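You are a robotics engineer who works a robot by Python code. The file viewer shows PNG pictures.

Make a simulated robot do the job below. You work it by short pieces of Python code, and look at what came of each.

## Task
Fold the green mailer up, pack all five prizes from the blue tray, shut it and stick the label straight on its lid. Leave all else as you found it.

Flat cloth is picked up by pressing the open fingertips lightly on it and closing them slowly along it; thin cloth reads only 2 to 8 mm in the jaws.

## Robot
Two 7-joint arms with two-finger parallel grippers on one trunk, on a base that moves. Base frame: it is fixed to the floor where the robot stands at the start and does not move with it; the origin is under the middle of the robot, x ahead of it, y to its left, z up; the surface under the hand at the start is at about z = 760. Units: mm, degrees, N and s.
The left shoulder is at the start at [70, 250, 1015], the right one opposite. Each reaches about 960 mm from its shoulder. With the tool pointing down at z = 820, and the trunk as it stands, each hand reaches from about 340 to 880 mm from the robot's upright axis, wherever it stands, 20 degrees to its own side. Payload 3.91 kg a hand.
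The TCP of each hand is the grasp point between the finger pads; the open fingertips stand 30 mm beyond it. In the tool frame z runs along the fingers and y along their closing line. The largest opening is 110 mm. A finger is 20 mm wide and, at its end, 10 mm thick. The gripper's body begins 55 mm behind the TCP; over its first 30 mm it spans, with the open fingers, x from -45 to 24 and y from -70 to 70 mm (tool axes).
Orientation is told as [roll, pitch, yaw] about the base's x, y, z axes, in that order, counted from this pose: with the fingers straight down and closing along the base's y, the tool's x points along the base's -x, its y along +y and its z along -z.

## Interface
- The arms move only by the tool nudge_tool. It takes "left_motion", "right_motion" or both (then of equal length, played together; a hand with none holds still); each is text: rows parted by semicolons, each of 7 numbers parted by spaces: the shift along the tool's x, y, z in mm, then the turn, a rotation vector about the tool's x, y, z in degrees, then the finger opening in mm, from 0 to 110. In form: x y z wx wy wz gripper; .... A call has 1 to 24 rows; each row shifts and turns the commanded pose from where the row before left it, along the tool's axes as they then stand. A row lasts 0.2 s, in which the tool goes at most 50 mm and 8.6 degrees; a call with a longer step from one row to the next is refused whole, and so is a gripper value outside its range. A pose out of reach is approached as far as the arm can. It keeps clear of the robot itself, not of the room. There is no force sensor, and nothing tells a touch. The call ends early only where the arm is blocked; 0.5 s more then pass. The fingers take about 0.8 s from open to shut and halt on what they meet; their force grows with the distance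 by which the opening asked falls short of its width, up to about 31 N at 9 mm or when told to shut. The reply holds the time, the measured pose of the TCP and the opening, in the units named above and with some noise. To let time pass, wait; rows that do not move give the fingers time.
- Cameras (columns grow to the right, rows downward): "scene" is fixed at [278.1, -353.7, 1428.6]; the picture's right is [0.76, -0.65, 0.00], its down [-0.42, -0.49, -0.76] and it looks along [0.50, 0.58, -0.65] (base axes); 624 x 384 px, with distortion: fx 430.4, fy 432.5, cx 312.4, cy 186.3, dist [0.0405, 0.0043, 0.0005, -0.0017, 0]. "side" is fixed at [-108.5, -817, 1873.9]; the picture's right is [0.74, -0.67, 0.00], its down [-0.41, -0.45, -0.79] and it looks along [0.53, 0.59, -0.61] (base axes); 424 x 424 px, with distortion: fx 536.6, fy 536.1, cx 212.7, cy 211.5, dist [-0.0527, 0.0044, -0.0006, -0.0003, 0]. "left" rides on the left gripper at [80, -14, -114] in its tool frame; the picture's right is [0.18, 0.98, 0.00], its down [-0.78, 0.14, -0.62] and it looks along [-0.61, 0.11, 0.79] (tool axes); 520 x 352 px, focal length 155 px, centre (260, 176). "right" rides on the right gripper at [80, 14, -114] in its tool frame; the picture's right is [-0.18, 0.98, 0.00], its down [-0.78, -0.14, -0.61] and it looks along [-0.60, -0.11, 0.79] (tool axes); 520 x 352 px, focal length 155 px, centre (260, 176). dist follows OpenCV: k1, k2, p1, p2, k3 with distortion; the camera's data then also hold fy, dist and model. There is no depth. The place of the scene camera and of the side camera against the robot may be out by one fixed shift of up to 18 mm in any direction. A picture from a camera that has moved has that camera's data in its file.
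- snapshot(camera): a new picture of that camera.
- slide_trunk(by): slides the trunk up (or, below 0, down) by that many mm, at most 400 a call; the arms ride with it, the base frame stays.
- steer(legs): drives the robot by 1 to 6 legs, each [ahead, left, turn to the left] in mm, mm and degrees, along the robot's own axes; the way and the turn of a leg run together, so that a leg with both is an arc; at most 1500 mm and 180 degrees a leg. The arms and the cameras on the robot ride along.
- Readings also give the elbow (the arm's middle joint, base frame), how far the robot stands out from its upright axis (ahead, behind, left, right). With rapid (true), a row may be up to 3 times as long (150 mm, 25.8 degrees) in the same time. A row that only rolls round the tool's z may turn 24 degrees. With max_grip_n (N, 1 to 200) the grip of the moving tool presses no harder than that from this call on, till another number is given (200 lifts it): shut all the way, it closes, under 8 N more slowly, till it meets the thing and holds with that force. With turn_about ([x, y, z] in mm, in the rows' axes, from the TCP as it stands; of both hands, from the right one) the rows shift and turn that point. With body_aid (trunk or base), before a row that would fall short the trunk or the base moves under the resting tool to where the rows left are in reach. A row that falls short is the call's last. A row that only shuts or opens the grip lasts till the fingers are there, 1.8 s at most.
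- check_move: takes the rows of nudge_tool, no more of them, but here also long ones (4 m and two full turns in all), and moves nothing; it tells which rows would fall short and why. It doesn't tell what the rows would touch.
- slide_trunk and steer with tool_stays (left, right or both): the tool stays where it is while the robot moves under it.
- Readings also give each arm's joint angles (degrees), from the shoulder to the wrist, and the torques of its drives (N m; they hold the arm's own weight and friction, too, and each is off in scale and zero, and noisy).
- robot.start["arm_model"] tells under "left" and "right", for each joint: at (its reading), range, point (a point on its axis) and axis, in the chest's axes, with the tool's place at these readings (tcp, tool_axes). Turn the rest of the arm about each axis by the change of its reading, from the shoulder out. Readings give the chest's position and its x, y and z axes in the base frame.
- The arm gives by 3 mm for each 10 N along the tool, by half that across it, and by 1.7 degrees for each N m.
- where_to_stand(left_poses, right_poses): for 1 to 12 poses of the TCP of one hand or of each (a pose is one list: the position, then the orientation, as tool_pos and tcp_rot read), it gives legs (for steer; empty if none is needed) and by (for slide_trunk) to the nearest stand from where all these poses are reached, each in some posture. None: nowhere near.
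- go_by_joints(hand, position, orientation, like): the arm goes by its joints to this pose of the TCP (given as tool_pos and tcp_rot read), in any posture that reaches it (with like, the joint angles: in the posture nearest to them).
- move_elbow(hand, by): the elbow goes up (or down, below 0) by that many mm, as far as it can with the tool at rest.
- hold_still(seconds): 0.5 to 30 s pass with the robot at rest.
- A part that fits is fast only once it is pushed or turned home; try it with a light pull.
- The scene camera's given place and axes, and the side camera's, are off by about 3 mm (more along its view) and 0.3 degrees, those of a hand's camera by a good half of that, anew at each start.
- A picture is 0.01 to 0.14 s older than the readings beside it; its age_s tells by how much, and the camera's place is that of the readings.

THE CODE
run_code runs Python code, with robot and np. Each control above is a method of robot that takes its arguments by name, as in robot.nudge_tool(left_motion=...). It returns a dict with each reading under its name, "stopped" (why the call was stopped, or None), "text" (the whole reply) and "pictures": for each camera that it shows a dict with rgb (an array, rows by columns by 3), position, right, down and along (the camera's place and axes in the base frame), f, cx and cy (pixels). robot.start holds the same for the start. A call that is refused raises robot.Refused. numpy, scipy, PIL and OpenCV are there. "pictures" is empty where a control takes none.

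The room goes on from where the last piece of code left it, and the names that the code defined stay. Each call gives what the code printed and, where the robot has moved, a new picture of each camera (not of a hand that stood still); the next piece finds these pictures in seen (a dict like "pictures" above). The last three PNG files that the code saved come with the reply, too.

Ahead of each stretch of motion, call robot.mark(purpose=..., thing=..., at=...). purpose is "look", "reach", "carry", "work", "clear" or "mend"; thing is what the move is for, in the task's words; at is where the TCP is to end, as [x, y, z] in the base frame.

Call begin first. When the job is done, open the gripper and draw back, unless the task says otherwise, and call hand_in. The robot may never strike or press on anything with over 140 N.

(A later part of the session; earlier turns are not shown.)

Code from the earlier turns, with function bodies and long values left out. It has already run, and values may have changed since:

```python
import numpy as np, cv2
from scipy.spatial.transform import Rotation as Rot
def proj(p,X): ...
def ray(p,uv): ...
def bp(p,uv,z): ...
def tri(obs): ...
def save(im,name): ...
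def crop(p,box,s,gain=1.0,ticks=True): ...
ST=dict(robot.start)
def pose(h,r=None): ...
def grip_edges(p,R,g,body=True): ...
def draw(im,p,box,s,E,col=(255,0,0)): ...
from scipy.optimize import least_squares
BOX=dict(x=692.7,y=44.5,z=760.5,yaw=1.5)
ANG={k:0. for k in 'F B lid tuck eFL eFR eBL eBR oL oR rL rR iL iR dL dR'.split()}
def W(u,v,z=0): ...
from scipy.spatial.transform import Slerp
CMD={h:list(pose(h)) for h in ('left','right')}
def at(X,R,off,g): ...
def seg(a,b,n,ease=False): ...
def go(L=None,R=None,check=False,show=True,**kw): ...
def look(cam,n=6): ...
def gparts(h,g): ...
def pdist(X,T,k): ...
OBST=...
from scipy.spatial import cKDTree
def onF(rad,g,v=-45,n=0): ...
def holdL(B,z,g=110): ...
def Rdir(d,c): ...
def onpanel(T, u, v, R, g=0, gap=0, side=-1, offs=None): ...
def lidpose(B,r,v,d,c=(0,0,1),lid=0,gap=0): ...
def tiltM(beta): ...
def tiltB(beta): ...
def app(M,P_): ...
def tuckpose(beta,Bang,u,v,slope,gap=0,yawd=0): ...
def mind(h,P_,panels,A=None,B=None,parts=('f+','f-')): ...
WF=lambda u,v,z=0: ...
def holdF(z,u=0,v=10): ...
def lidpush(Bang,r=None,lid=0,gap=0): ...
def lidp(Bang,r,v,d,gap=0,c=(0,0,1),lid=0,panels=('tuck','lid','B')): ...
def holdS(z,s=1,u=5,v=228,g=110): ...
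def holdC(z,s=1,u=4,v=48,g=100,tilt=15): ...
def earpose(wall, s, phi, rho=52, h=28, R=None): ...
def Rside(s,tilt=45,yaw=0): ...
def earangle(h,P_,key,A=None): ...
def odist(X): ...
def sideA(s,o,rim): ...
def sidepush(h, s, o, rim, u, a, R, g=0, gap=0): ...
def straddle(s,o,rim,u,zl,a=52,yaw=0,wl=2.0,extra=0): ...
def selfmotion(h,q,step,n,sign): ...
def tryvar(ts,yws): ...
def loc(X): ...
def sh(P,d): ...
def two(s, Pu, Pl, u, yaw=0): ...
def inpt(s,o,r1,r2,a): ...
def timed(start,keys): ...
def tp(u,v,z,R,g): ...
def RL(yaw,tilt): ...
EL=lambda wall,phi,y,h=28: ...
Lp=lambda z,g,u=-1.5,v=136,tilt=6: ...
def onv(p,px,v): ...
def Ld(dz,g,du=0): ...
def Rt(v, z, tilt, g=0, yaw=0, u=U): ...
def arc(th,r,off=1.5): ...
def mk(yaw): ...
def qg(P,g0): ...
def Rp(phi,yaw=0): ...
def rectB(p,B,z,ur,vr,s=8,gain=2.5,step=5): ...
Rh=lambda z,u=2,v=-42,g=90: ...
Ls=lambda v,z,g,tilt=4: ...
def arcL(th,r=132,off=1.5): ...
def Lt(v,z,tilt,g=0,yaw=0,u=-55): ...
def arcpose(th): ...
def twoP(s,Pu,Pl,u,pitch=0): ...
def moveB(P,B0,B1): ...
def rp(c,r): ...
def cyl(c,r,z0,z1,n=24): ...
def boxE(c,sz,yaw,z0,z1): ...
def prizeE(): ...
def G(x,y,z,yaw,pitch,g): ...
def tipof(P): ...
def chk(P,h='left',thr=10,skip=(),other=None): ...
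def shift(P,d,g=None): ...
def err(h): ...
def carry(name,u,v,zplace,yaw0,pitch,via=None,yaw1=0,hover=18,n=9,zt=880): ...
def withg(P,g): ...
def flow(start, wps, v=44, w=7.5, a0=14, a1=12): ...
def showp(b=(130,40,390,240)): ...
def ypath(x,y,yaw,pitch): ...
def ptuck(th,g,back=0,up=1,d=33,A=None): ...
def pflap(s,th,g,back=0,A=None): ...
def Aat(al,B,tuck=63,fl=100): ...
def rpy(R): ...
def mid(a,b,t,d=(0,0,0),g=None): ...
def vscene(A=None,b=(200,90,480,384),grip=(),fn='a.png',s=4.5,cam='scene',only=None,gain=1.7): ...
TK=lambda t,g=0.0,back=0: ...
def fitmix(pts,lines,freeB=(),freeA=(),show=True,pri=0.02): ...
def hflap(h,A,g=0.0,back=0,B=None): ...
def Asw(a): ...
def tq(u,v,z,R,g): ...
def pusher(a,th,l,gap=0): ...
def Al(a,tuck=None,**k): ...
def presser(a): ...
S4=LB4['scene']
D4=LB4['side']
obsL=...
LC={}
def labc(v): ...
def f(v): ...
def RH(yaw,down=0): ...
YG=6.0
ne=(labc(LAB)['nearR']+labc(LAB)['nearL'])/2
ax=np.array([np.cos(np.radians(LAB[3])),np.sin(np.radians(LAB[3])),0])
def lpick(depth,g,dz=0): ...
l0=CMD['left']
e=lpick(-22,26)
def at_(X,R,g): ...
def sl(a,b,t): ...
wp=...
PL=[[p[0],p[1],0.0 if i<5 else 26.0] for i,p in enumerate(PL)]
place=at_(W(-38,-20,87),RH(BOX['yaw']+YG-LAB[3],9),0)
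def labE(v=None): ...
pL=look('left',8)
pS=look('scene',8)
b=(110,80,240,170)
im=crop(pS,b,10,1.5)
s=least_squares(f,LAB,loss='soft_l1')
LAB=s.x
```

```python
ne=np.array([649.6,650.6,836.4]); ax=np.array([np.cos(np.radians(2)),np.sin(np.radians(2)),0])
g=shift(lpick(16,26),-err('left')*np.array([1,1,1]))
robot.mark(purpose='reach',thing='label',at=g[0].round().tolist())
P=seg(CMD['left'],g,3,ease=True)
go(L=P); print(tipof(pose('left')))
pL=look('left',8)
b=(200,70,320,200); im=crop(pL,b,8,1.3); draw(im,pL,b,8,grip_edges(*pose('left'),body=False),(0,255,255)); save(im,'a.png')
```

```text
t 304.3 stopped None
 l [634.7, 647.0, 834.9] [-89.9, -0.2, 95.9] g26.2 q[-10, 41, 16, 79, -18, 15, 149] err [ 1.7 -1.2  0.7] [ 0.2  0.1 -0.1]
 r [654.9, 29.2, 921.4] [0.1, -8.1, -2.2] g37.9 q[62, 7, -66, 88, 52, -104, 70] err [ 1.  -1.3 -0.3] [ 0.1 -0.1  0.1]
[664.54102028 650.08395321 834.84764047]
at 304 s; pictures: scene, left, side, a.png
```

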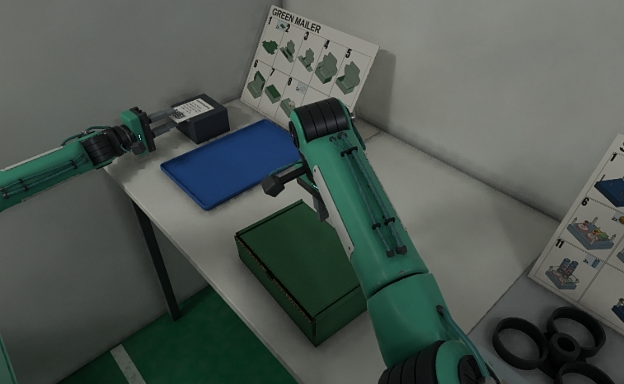

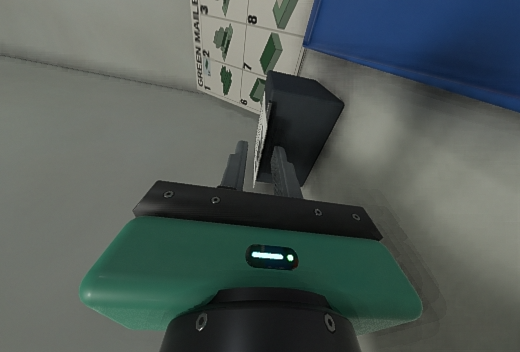

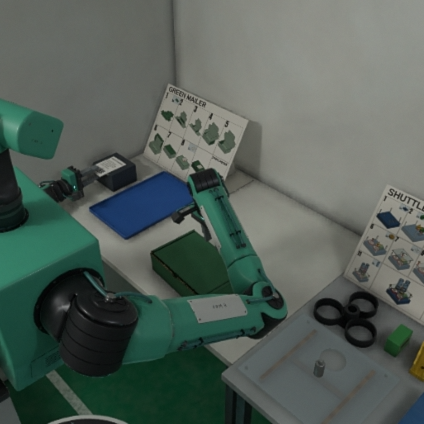

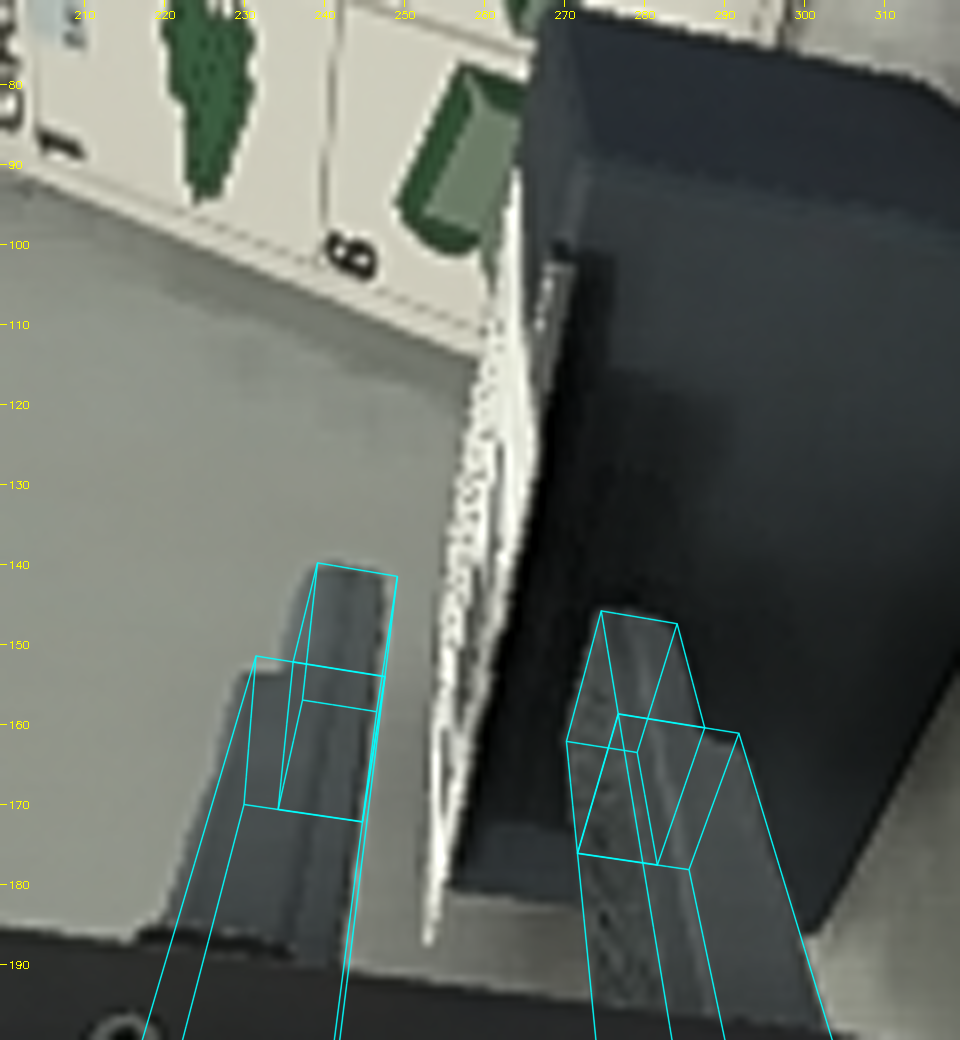

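```python
g=shift(CMD['left'],(1.2,0.3,1.3),0.0)
robot.mark(purpose='reach',thing='label',at=g[0].round().tolist())
go(L=[g,g,g,g]); print(tipof(pose('left')))
pL=look('left',8); pS=look('scene',8); PK=dict(left=pL,scene=pS,pose=pose('left'))
b=(200,70,320,200); im=crop(pL,b,8,1.3); draw(im,pL,b,8,labE()); save(im,'a.png')
b=(130,80,240,160); im=crop(pS,b,11,1.5); draw(im,pS,b,11,labE()); save(im,'b.png')
```

```text
t 305.1 stopped None
 l [635.9, 648.1, 835.7] [-90.1, 0.2, 95.6] g0.3 q[-10, 41, 16, 79, -17, 15, 149] err [ 1.7 -0.4  0.2] [-0.2 -0.1 -0.4]
 r [654.9, 29.0, 921.3] [0.1, -8.1, -2.2] g37.9 q[62, 7, -66, 88, 52, -104, 70] err [ 1.  -1.5 -0.4] [ 0.1 -0.1  0.1]
[665.75675869 651.02766443 835.75235953]
at 305 s; pictures: scene, left, side, a.png, b.png
```

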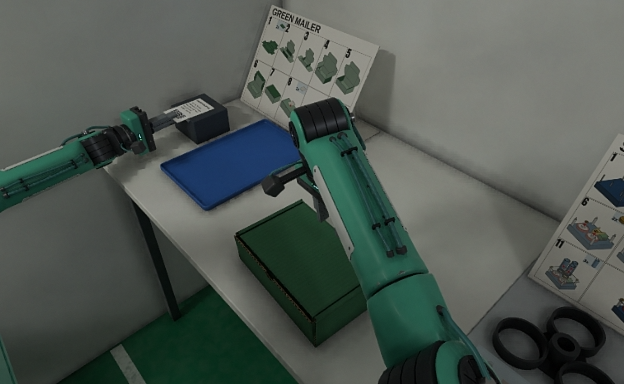

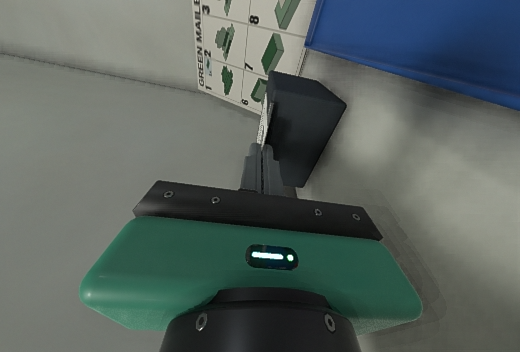

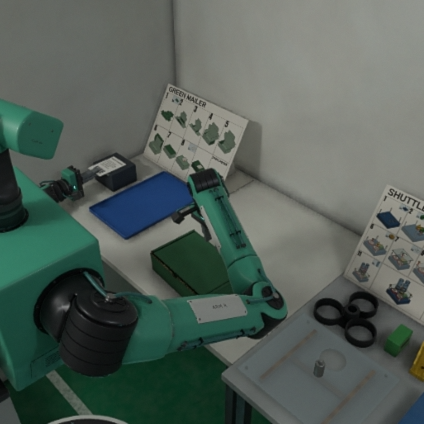

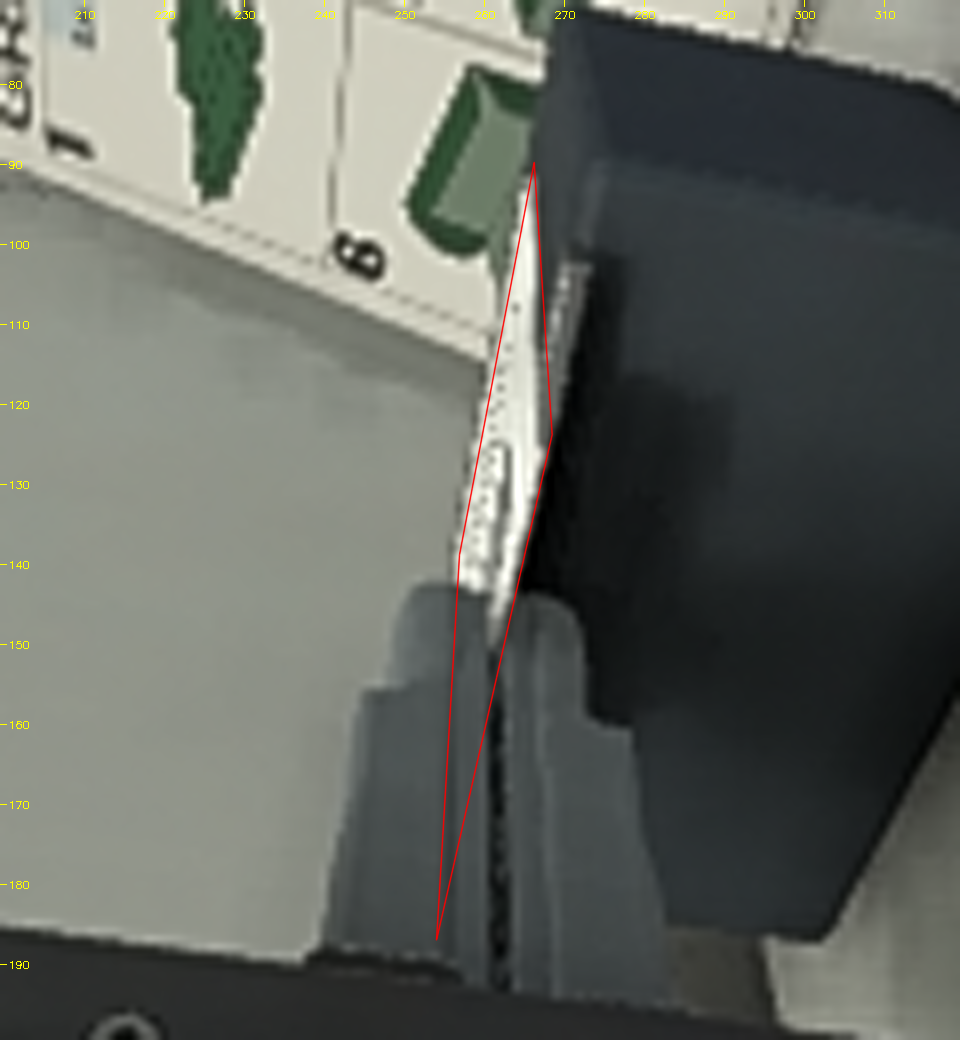

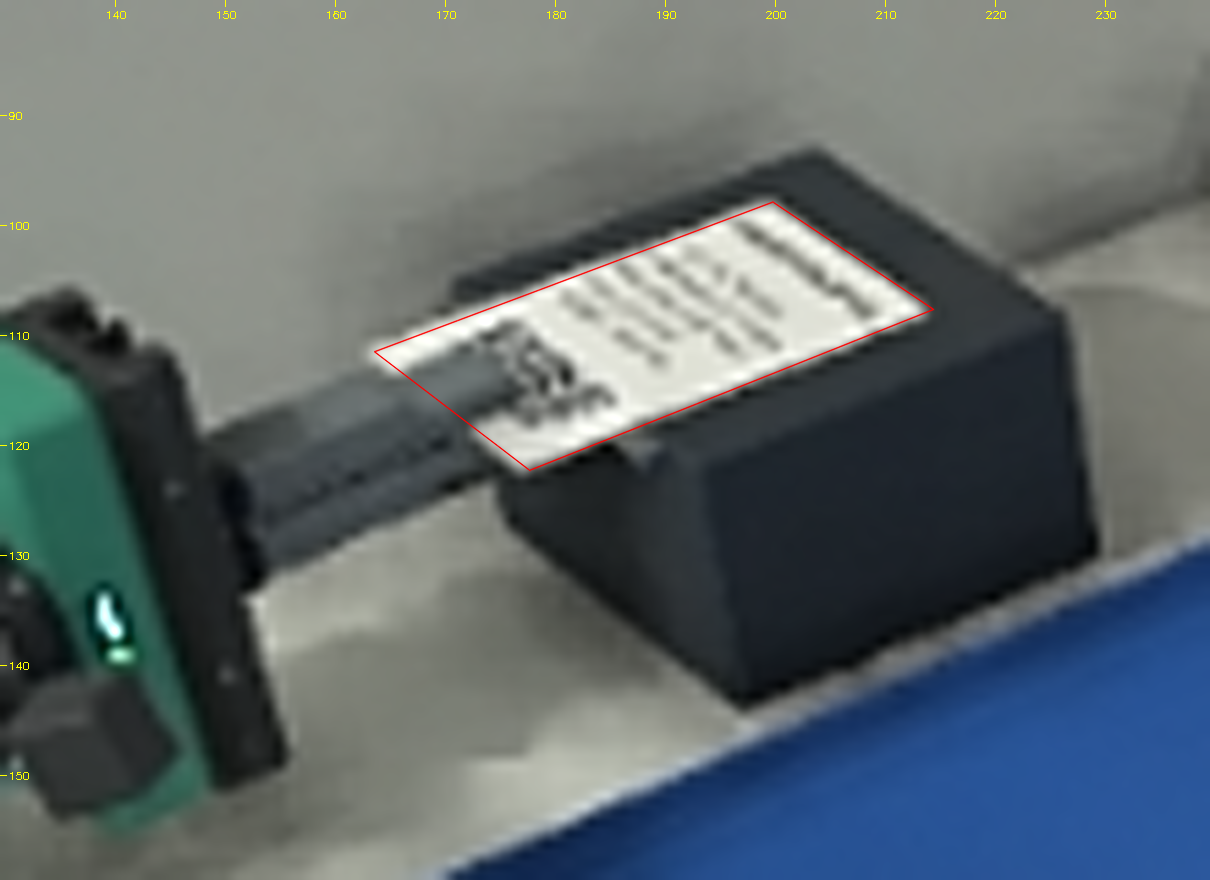

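```python
l0=CMD['left']
P=[shift(l0,(-0.3,0,3)),shift(l0,(-1.2,0,9)),shift(l0,(-3,0,17)),shift(l0,(-6,0,25))]
robot.mark(purpose='work',thing='peel the label off its stand',at=P[-1][0].round().tolist())
go(L=P); print(tipof(pose('left')))
pL=look('left',8); pS=look('scene',8)
b=(200,60,340,200); im=crop(pL,b,8,1.3); save(im,'a.png')
b=(130,70,240,160); im=crop(pS,b,11,1.5); draw(im,pS,b,11,labE()); save(im,'b.png')
```

```text
t 306.3 stopped None
 l [627.8, 648.3, 860.9] [-90.2, 0.2, 95.7] g0.3 q[-13, 44, 17, 84, -16, 12, 151] err [-0.4 -0.2  0.4] [-0.2 -0.2 -0.3]
 r [654.8, 29.2, 921.4] [0.1, -8.1, -2.2] g37.9 q[62, 7, -66, 88, 52, -104, 70] err [ 0.9 -1.3 -0.3] [ 0.1 -0.1  0.1]
[657.65144893 651.27993807 861.0047189 ]
at 306 s; pictures: scene, left, side, a.png, b.png
```

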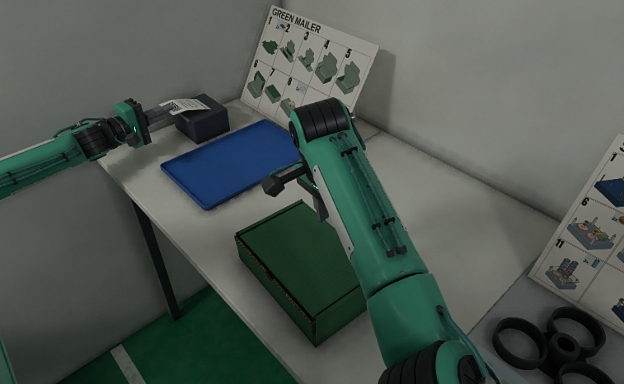

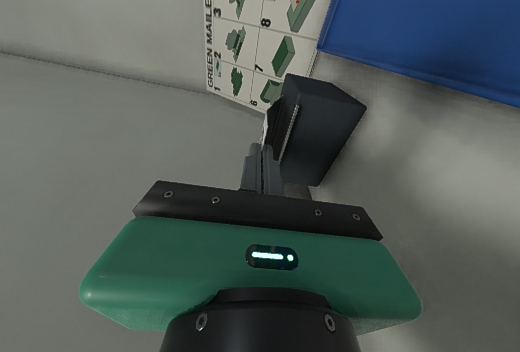

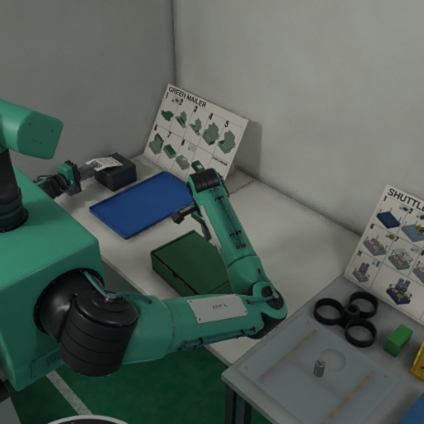

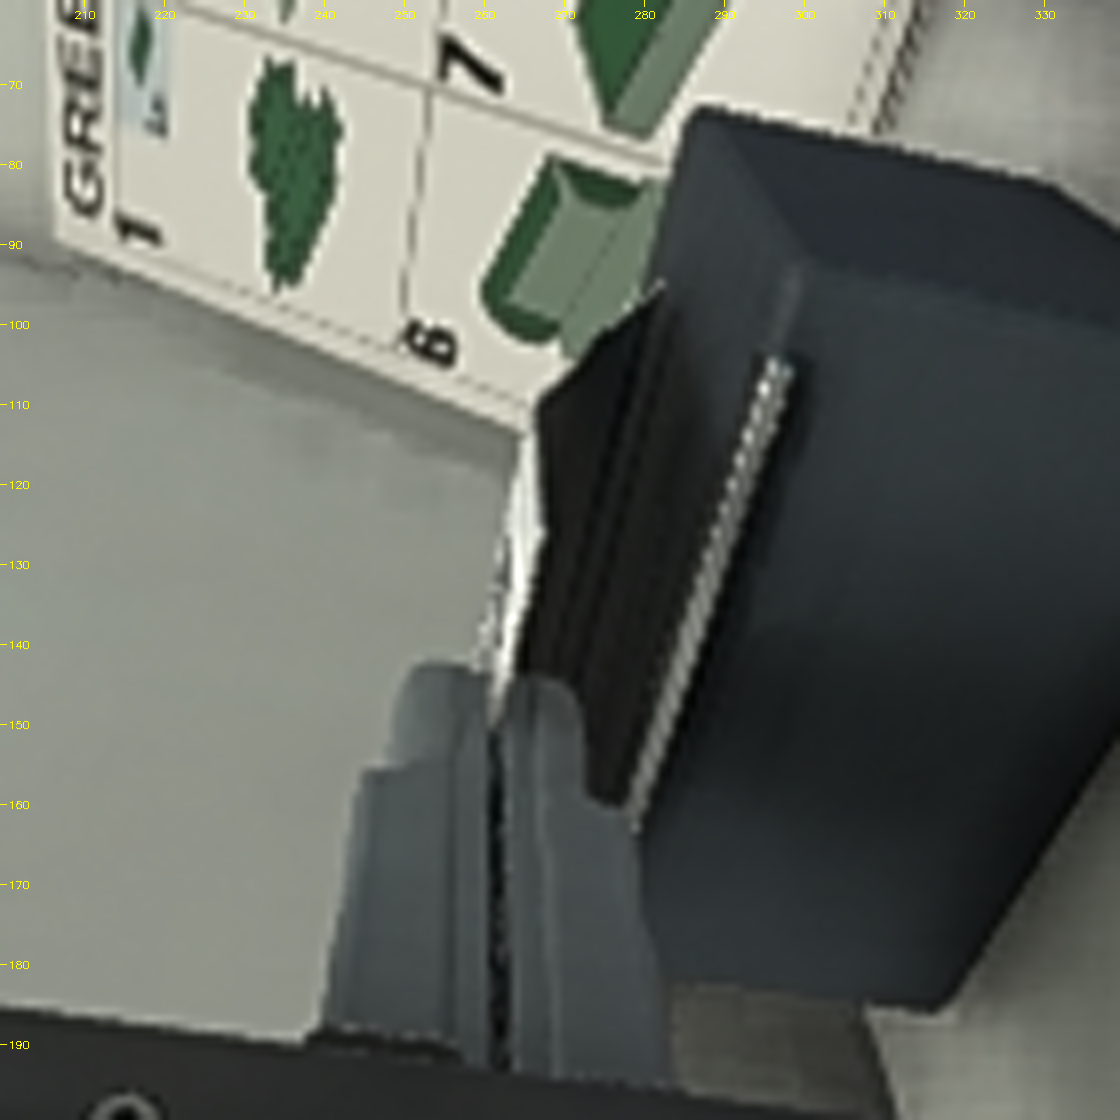

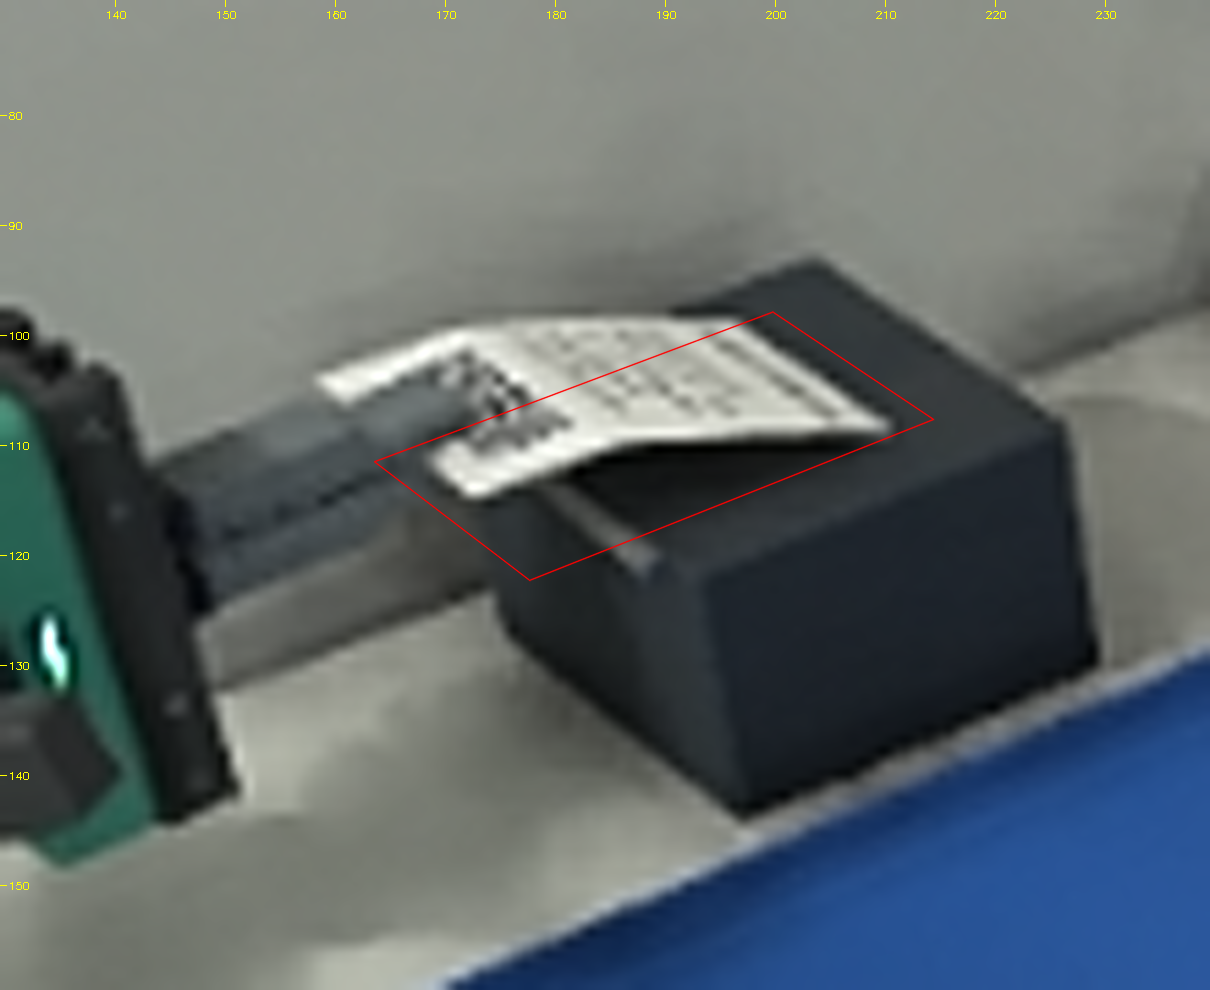

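```python
l0=CMD['left']
P=[shift(l0,(-2,0,9)),shift(l0,(-6,-2,24)),shift(l0,(-12,-7,38)),shift(l0,(-17,-14,46))]
robot.mark(purpose='carry',thing='label',at=P[-1][0].round().tolist())
go(L=P); print(tipof(pose('left')))
pL=look('left',8); pS=look('scene',8); pD=look('side',8)
b=(200,60,340,200); im=crop(pL,b,8,1.6); save(im,'a.png')
b=(130,65,240,150); im=crop(pS,b,11,1.5); save(im,'b.png')
```

```text
t 307.5 stopped None
 l [611.1, 632.1, 908.2] [-90.2, 0.2, 95.7] g0.3 q[-20, 47, 20, 93, -13, 6, 153] err [-0.1 -2.4  1.7] [-0.2 -0.2 -0.3]
 r [654.8, 28.9, 921.4] [0.1, -8.1, -2.2] g37.9 q[62, 7, -66, 88, 52, -104, 70] err [ 0.9 -1.6 -0.3] [ 0.1 -0.1  0.1]
[640.95144893 635.07993807 908.3047189 ]
at 307 s; pictures: scene, left, side, a.png, b.png
```

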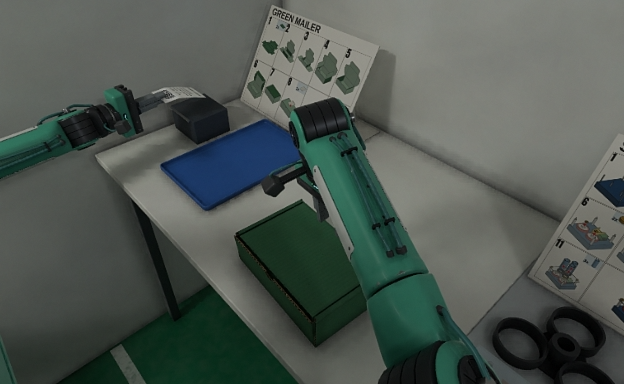

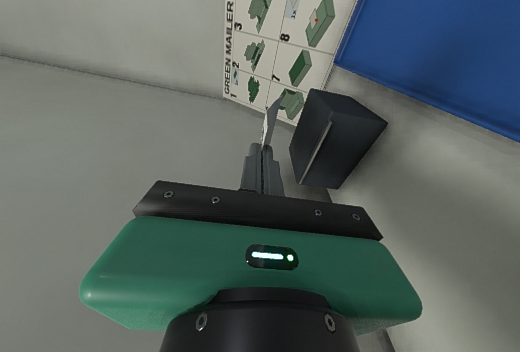

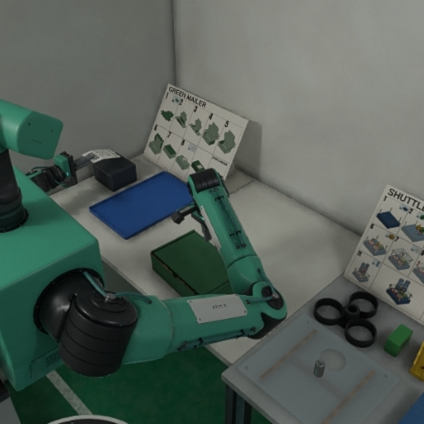

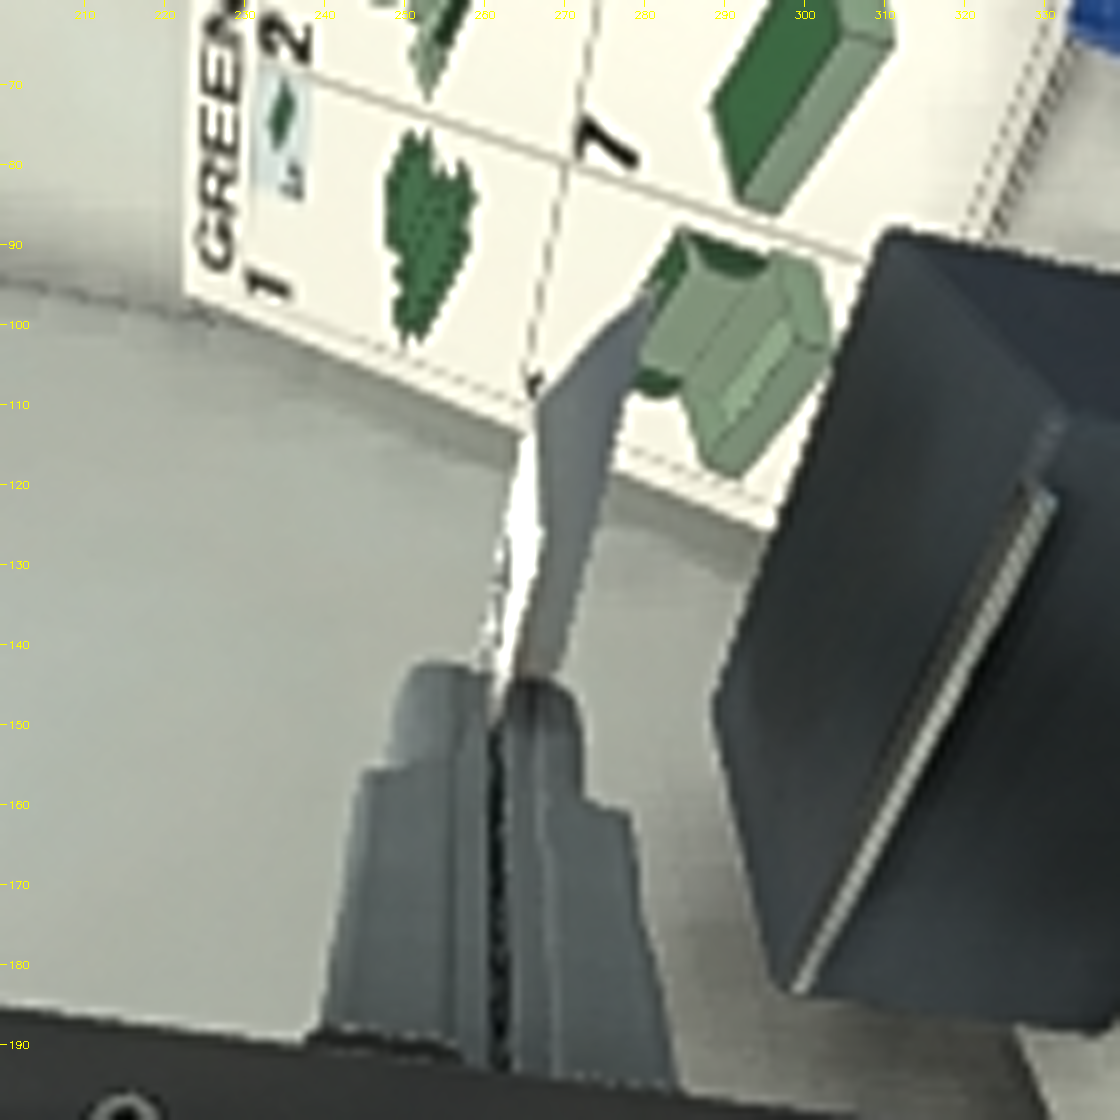

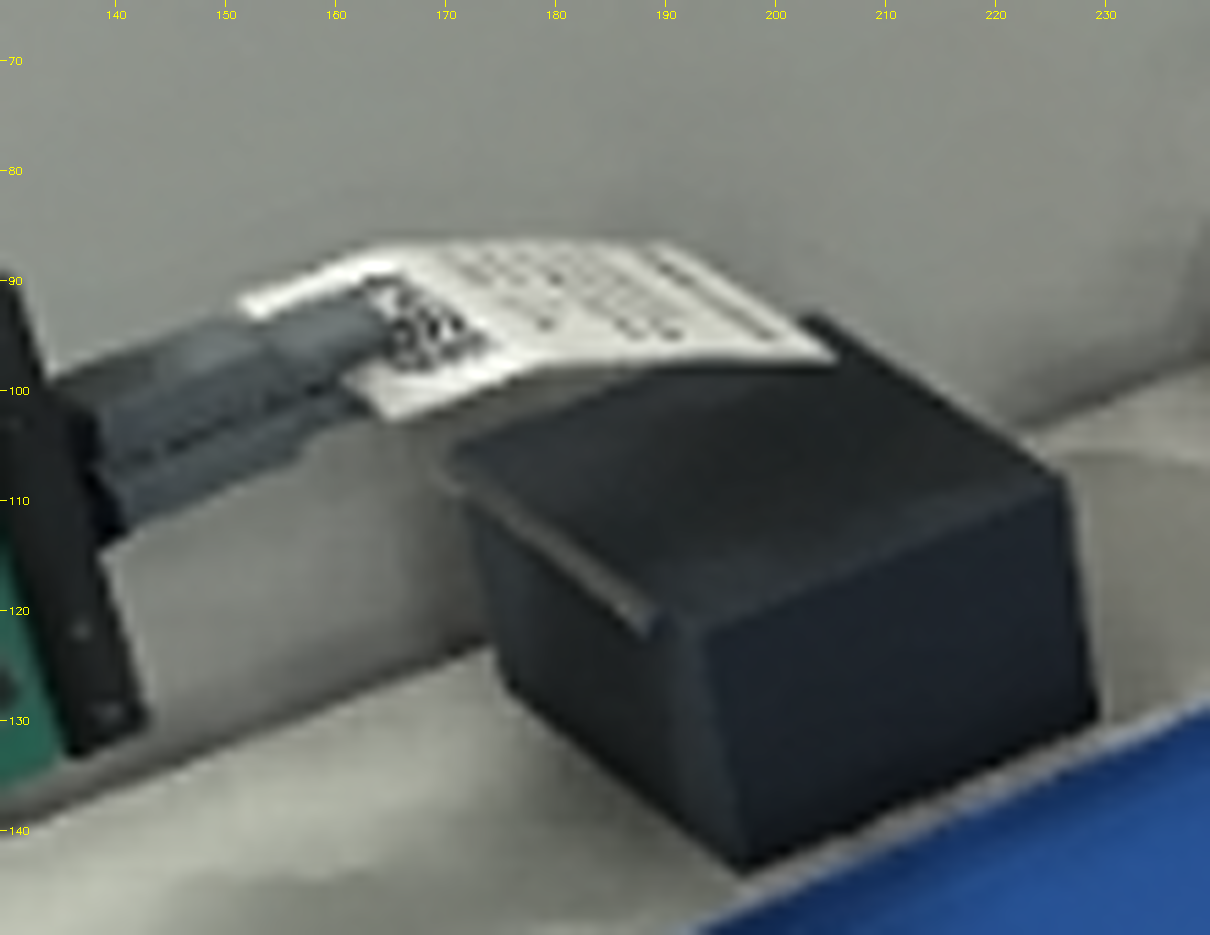

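```python
LL,LW=112.6,75.0
def labpts(P,v):
    dep,lat,yaw,t0,t1,t2=v
    M=P[1]@np.array([[0,-1,0],[0,0,-1.],[1,0,0]])   # ahead, left, up of the level hand
    Rz=Rot.from_euler('z',yaw,degrees=True).as_matrix(); o=np.array([-dep,lat,0.]); D={}; t=0
    for i,dt in enumerate((t0,t1,t2,0)):
        D['%dL'%i]=tipof(P)+M@Rz@(o+[0,LW/2,0]); D['%dR'%i]=tipof(P)+M@Rz@(o-[0,LW/2,0])
        t+=dt; o=o+LL/3*np.array([np.cos(np.radians(t)),0,-np.sin(np.radians(t))])
    return D
def labE3(P,v):
    D=labpts(P,v); return [(D['%dL'%i],D['%dR'%i]) for i in range(4)]+[(D['%d%s'%(i,s)],D['%d%s'%(i+1,s)]) for i in range(3) for s in 'LR']
def fitlab(obs,v0,P,lines=(),pri=0.05):
    def f(v):
        D=labpts(P,v); r=[x for p,k,px in obs for x in proj(p,D[k])-np.array(px)]
        for p,a,b,px in lines:
            n=np.cross(D[a]-p['position'],D[b]-p['position']); n/=np.linalg.norm(n); r.append(n@ray(p,px)*p['f'])
        return np.r_[r,(v-v0)*pri]
    s=least_squares(f,v0,loss='soft_l1'); print(s.x.round(1),s.fun[:-6].round(1)); return s.x
Pn=pose('left')
ob=[(pL,'0R',(267.3,126)),(pL,'1R',(266.7,109.5)),(pL,'2R',(273.5,101.3)),(pL,'3R',(281.3,94.5)),(pS,'0L',(151,91.8)),(pS,'1L',(163.5,86.7)),(pS,'3L',(190.3,86.3)),(pS,'3R',(205.8,97.5)),(pS,'1R',(178,98)),(pS,'0R',(165.3,102.8))]
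LV=fitlab(ob,np.array([16,0,-3.7,0,16,5.]),Pn,[(pL,'3R','3L',(269.8,143))])
D=labpts(Pn,LV); print({k:(v-tipof(Pn)).round(1) for k,v in D.items()})
pS=look('scene',10); pR=look('right',10); pD=look('side',10)
ANG.update(B=92,lid=88.6,tuck=88,dL=89,dR=89,F=87)
b=(225,190,385,355); im=crop(pS,b,8,2.0); save(im,'a.png')
b=(100,0,420,170); im=crop(pR,b,4.4,1.7); save(im,'b.png')
```

```text
[15.7  2.  -3.8 -0.1 14.7  6.1] [ 0.3  0.1 -0.2  0.4  0.2 -0.7  0.5  0.1 -0.4  0.1  0.6  0.5 -0.2  0.2
 -0.8 -1.2  0.8 -0.5 -0.1 -0.2 -0.3]
{'0L': array([-17. ,  38.9,  -0.2]), '0R': array([-14.5, -36. ,   0.1]), '1L': array([20.5, 40.2,  0. ]), '1R': array([ 23. , -34.8,   0.3]), '2L': array([56.9, 41.3, -9.3]), '2R': array([ 59.3, -33.6,  -9. ]), '3L': array([ 92. ,  42.5, -22.4]), '3R': array([ 94.5, -32.5, -22.1])}
at 307 s; pictures: a.png, b.png
```

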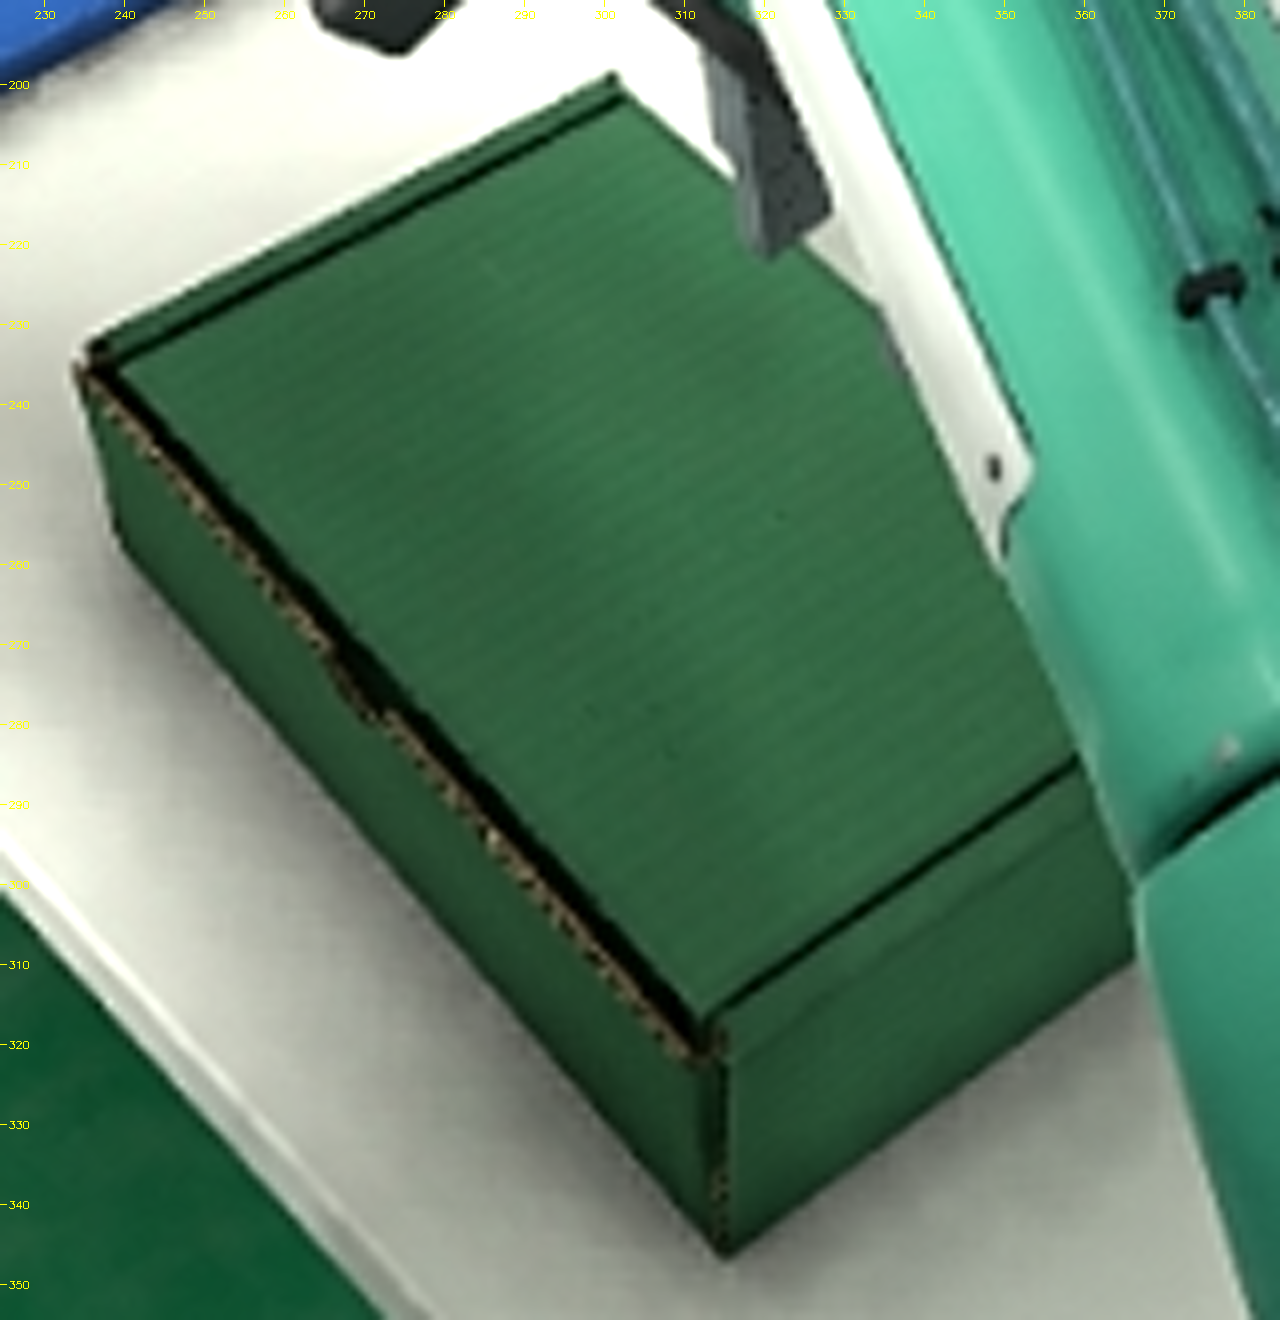

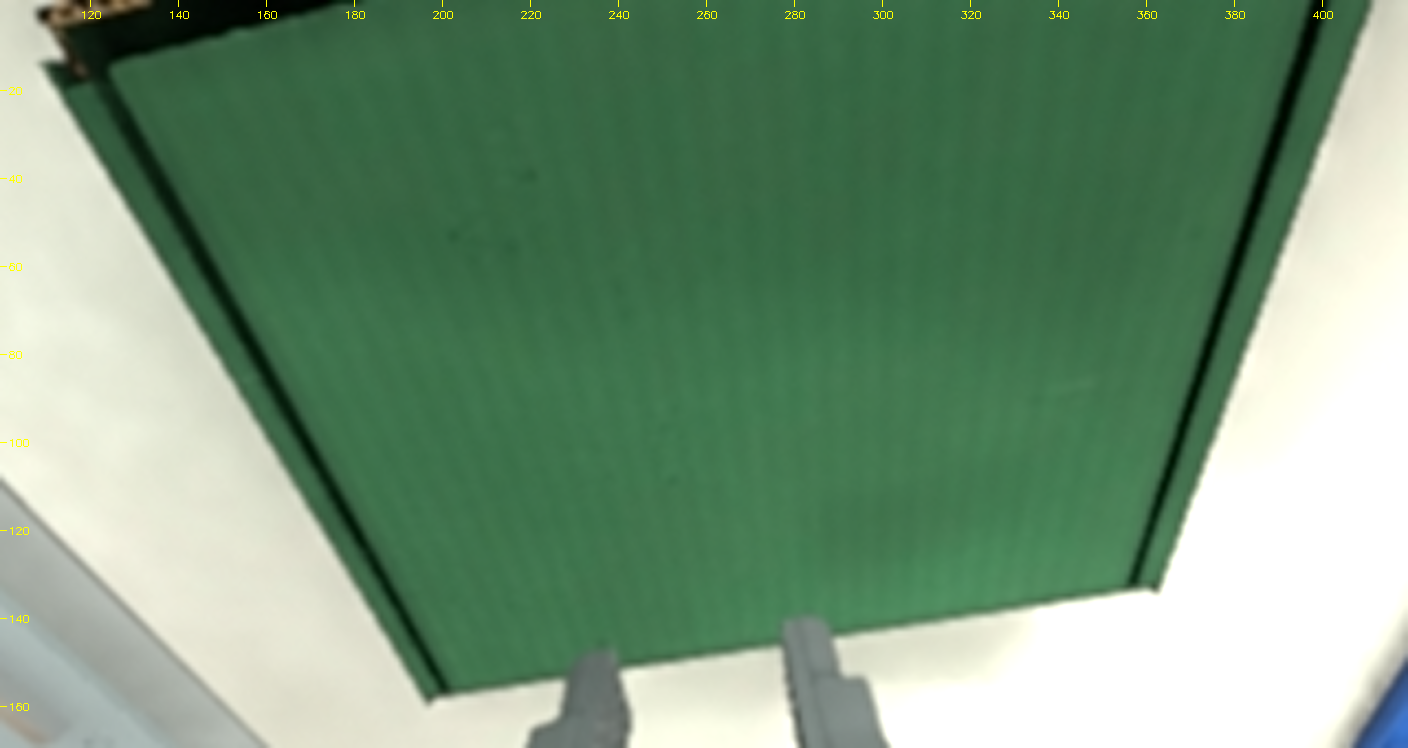

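```python
cor={'FR':[(pR,(123.7,14.3)),(pS,(312.3,317.3))],'BL':[(pR,(356,133)),(pS,(302.8,202.3))]}
for k,o in cor.items(): X,res=tri(o); print(k,X.round(1),[r.tolist() for r in res])
ZL=836.3
cR={k:bp(pR,px,ZL) for k,px in dict(FR=(123.7,14.3),BR=(202,157),BL=(356,133),Lf=(396.2,0),Ff=(178,0)).items()}
cS={k:bp(pS,px,ZL) for k,px in dict(FL=(239.5,235.8),FR=(312.3,317.3),BL=(302.8,202.3),Rb=(358.5,283.5)).items()}
print({k:v.round(1) for k,v in cR.items()}); print({k:v.round(1) for k,v in cS.items()})
an=lambda a,b: round(float(np.degrees(np.arctan2(b[1]-a[1],b[0]-a[0]))),2)
print('R cam',an(cR['FR'],cR['BR']),an(cR['Lf'],cR['BL']),an(cR['BR'],cR['BL'])-90,np.linalg.norm(cR['BR']-cR['BL']),np.linalg.norm(cR['BR']-cR['FR']))
print('scene',an(cS['FL'],cS['BL']),an(cS['FR'],cS['Rb']),an(cS['FR'],cS['FL'])-90,np.linalg.norm(cS['FR']-cS['FL']),np.linalg.norm(cS['BL']-cS['FL']))
print((cR['FR']+cR['BL'])/2,(cS['FR']+cS['BL'])/2)
```

```text
FR [535.7 -59.9 834.4] [[0.1, 0.4], [-0.1, 0.1]]
BL [701.4 161.  833. ] [[-0.2, -0.6], [0.2, -0.3]]
{'FR': array([535.7, -58.7, 836.3]), 'BR': array([689.6, -67.5, 836.3]), 'BL': array([699.9, 159.4, 836.3]), 'Lf': array([574.9, 163.3, 836.3]), 'Ff': array([538. , -10.5, 836.3])}
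{'FL': array([545.9, 163.9, 836.3]), 'FR': array([535.2, -60.9, 836.3]), 'BL': array([698.1, 157.5, 836.3]), 'Rb': array([637.7, -63.2, 836.3])}
R cam -3.28 -1.78 -2.5999999999999943 227.123990364677 154.1161090682017
scene -2.41 -1.27 -2.75 225.0895540131816 152.25893977041022
[617.82280585  50.36488401 836.3       ] [616.60993862  48.30721886 836.3       ]
at 307 s; pictures: none, as the robot has not moved
```

```python
ZL=836.0; LY=-2.5; BOX.update(x=619.2,y=49.7,yaw=LY)
Rzd=lambda a: Rot.from_euler('z',a,degrees=True).as_matrix()
TC=np.array([618.0,49.5,ZL])+Rzd(LY)@np.array([0,-20.,0]); axl=Rzd(LY)[:,0]; FE=TC+axl*LL/2
def Rlab(beta): return Rzd(LY)@Rot.from_euler('y',beta,degrees=True).as_matrix()@Rzd(-LV[2])@RH(0)
def labpose(beta,gap,shape=None):
    v=LV.copy()
    if shape is not None: v[4:6]=shape
    P_=[np.zeros(3),Rlab(beta),0.0]; D=labpts(P_,v); P_[0]=FE+np.array([0,0,gap+0.3])-(D['3L']+D['3R'])/2; return P_
hov=labpose(3,10); print(tipof(hov),tipof(labpose(3,0)),tipof(labpose(10,0,(-1,-2.5))))
l0=CMD['left']
wp=[at_((605,560,915),sl(l0[1],hov[1],0.15),0),at_((580,400,908),sl(l0[1],hov[1],0.5),0),at_((578,200,892),sl(l0[1],hov[1],0.9),0),at_(tipof(hov)+[0,60,6],hov[1],0),hov]
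PL=flow(l0,wp); chk(PL,thr=25,other=pose('right'))
rp=pose('right'); XR=np.vstack(list(gparts('right',rp[2]).values()))@rp[1].T+rp[0]; trr=cKDTree(XR)
print([round(trr.query(np.vstack([np.linspace(a,b,12) for a,b in labE3(p,LV)]))[0].min()) for p in PL[-7:]])
r=go(L=PL+[labpose(10,0,(-1,-2.5)),shift(labpose(10,0,(-1,-2.5)),(-70,0,12))],check=True)
```

```text
[581.4094131   29.09655982 873.74662579] [581.4094131   29.09655982 863.74662579] [577.49242994  29.267579   850.00379098]
17 rows [(17, 'f+-lid 25')]
[131, 90, 51, 25, 28, 30, 31]
19 rows: every row is in reach
at 307 s; pictures: scene, side
```

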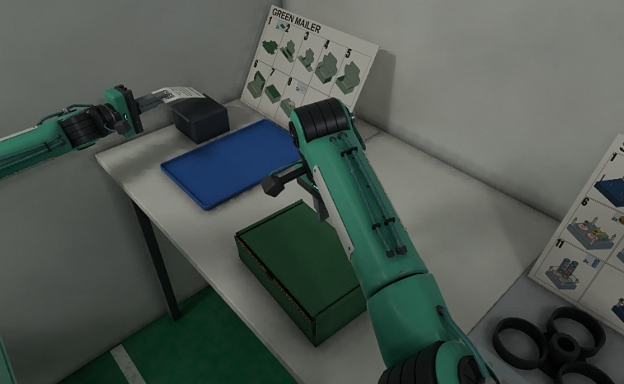

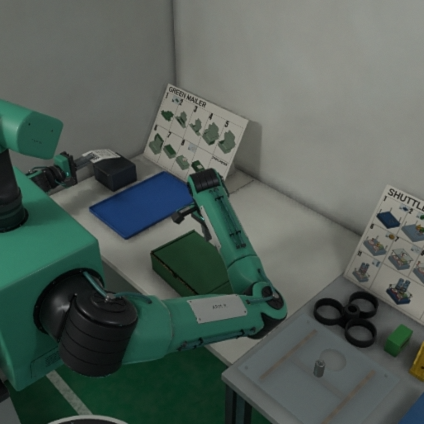

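```python
robot.mark(purpose='carry',thing='label',at=hov[0].round().tolist())
go(L=PL); print(tipof(pose('left')),ST['left_elbow'])
def tgtE():
    c=[TC+Rzd(LY)@np.array([a*LL/2,b*LW/2,0]) for a,b in((-1,-1),(-1,1),(1,1),(1,-1))]; return [(c[i],c[i-1]) for i in range(4)]
def vlab(v=None):
    global pL,pR,pS
    pL,pR,pS=look('left',8),look('right',8),look('scene',8); E=labE3(pose('left'),LV if v is None else v)
    b=(170,0,350,150); im=crop(pR,b,7.5,1.1); draw(im,pR,b,7.5,E); draw(im,pR,b,7.5,tgtE(),(0,0,255)); save(im,'a.png')
    b=(230,70,330,170); im=crop(pL,b,7,1.5); draw(im,pL,b,7,E); draw(im,pL,b,7,tgtE(),(0,0,255))
    b=(255,215,355,315); im2=crop(pS,b,7,1.4); draw(im2,pS,b,7,E); draw(im2,pS,b,7,tgtE(),(0,0,255)); save(np.hstack([im,im2]),'b.png')
vlab()
```

```text
t 312.1 stopped None
 l [550.2, 24.0, 878.5] [-86.8, -0.1, 91.3] g0.3 q[-19, -8, -29, 118, -71, -29, 142] err [-1.3 -4.4  3.2] [-0.1  0.2 -0. ]
 r [654.5, 27.2, 922.0] [0.2, -8.1, -2.2] g37.9 q[62, 7, -66, 88, 52, -104, 70] err [ 0.6 -3.3  0.3] [ 0.2 -0.1  0.1]
[580.14544693  24.68248081 876.8253574 ] [24.4, 163.2, 816.7]
at 312 s; pictures: scene, left, side, a.png, b.png
```

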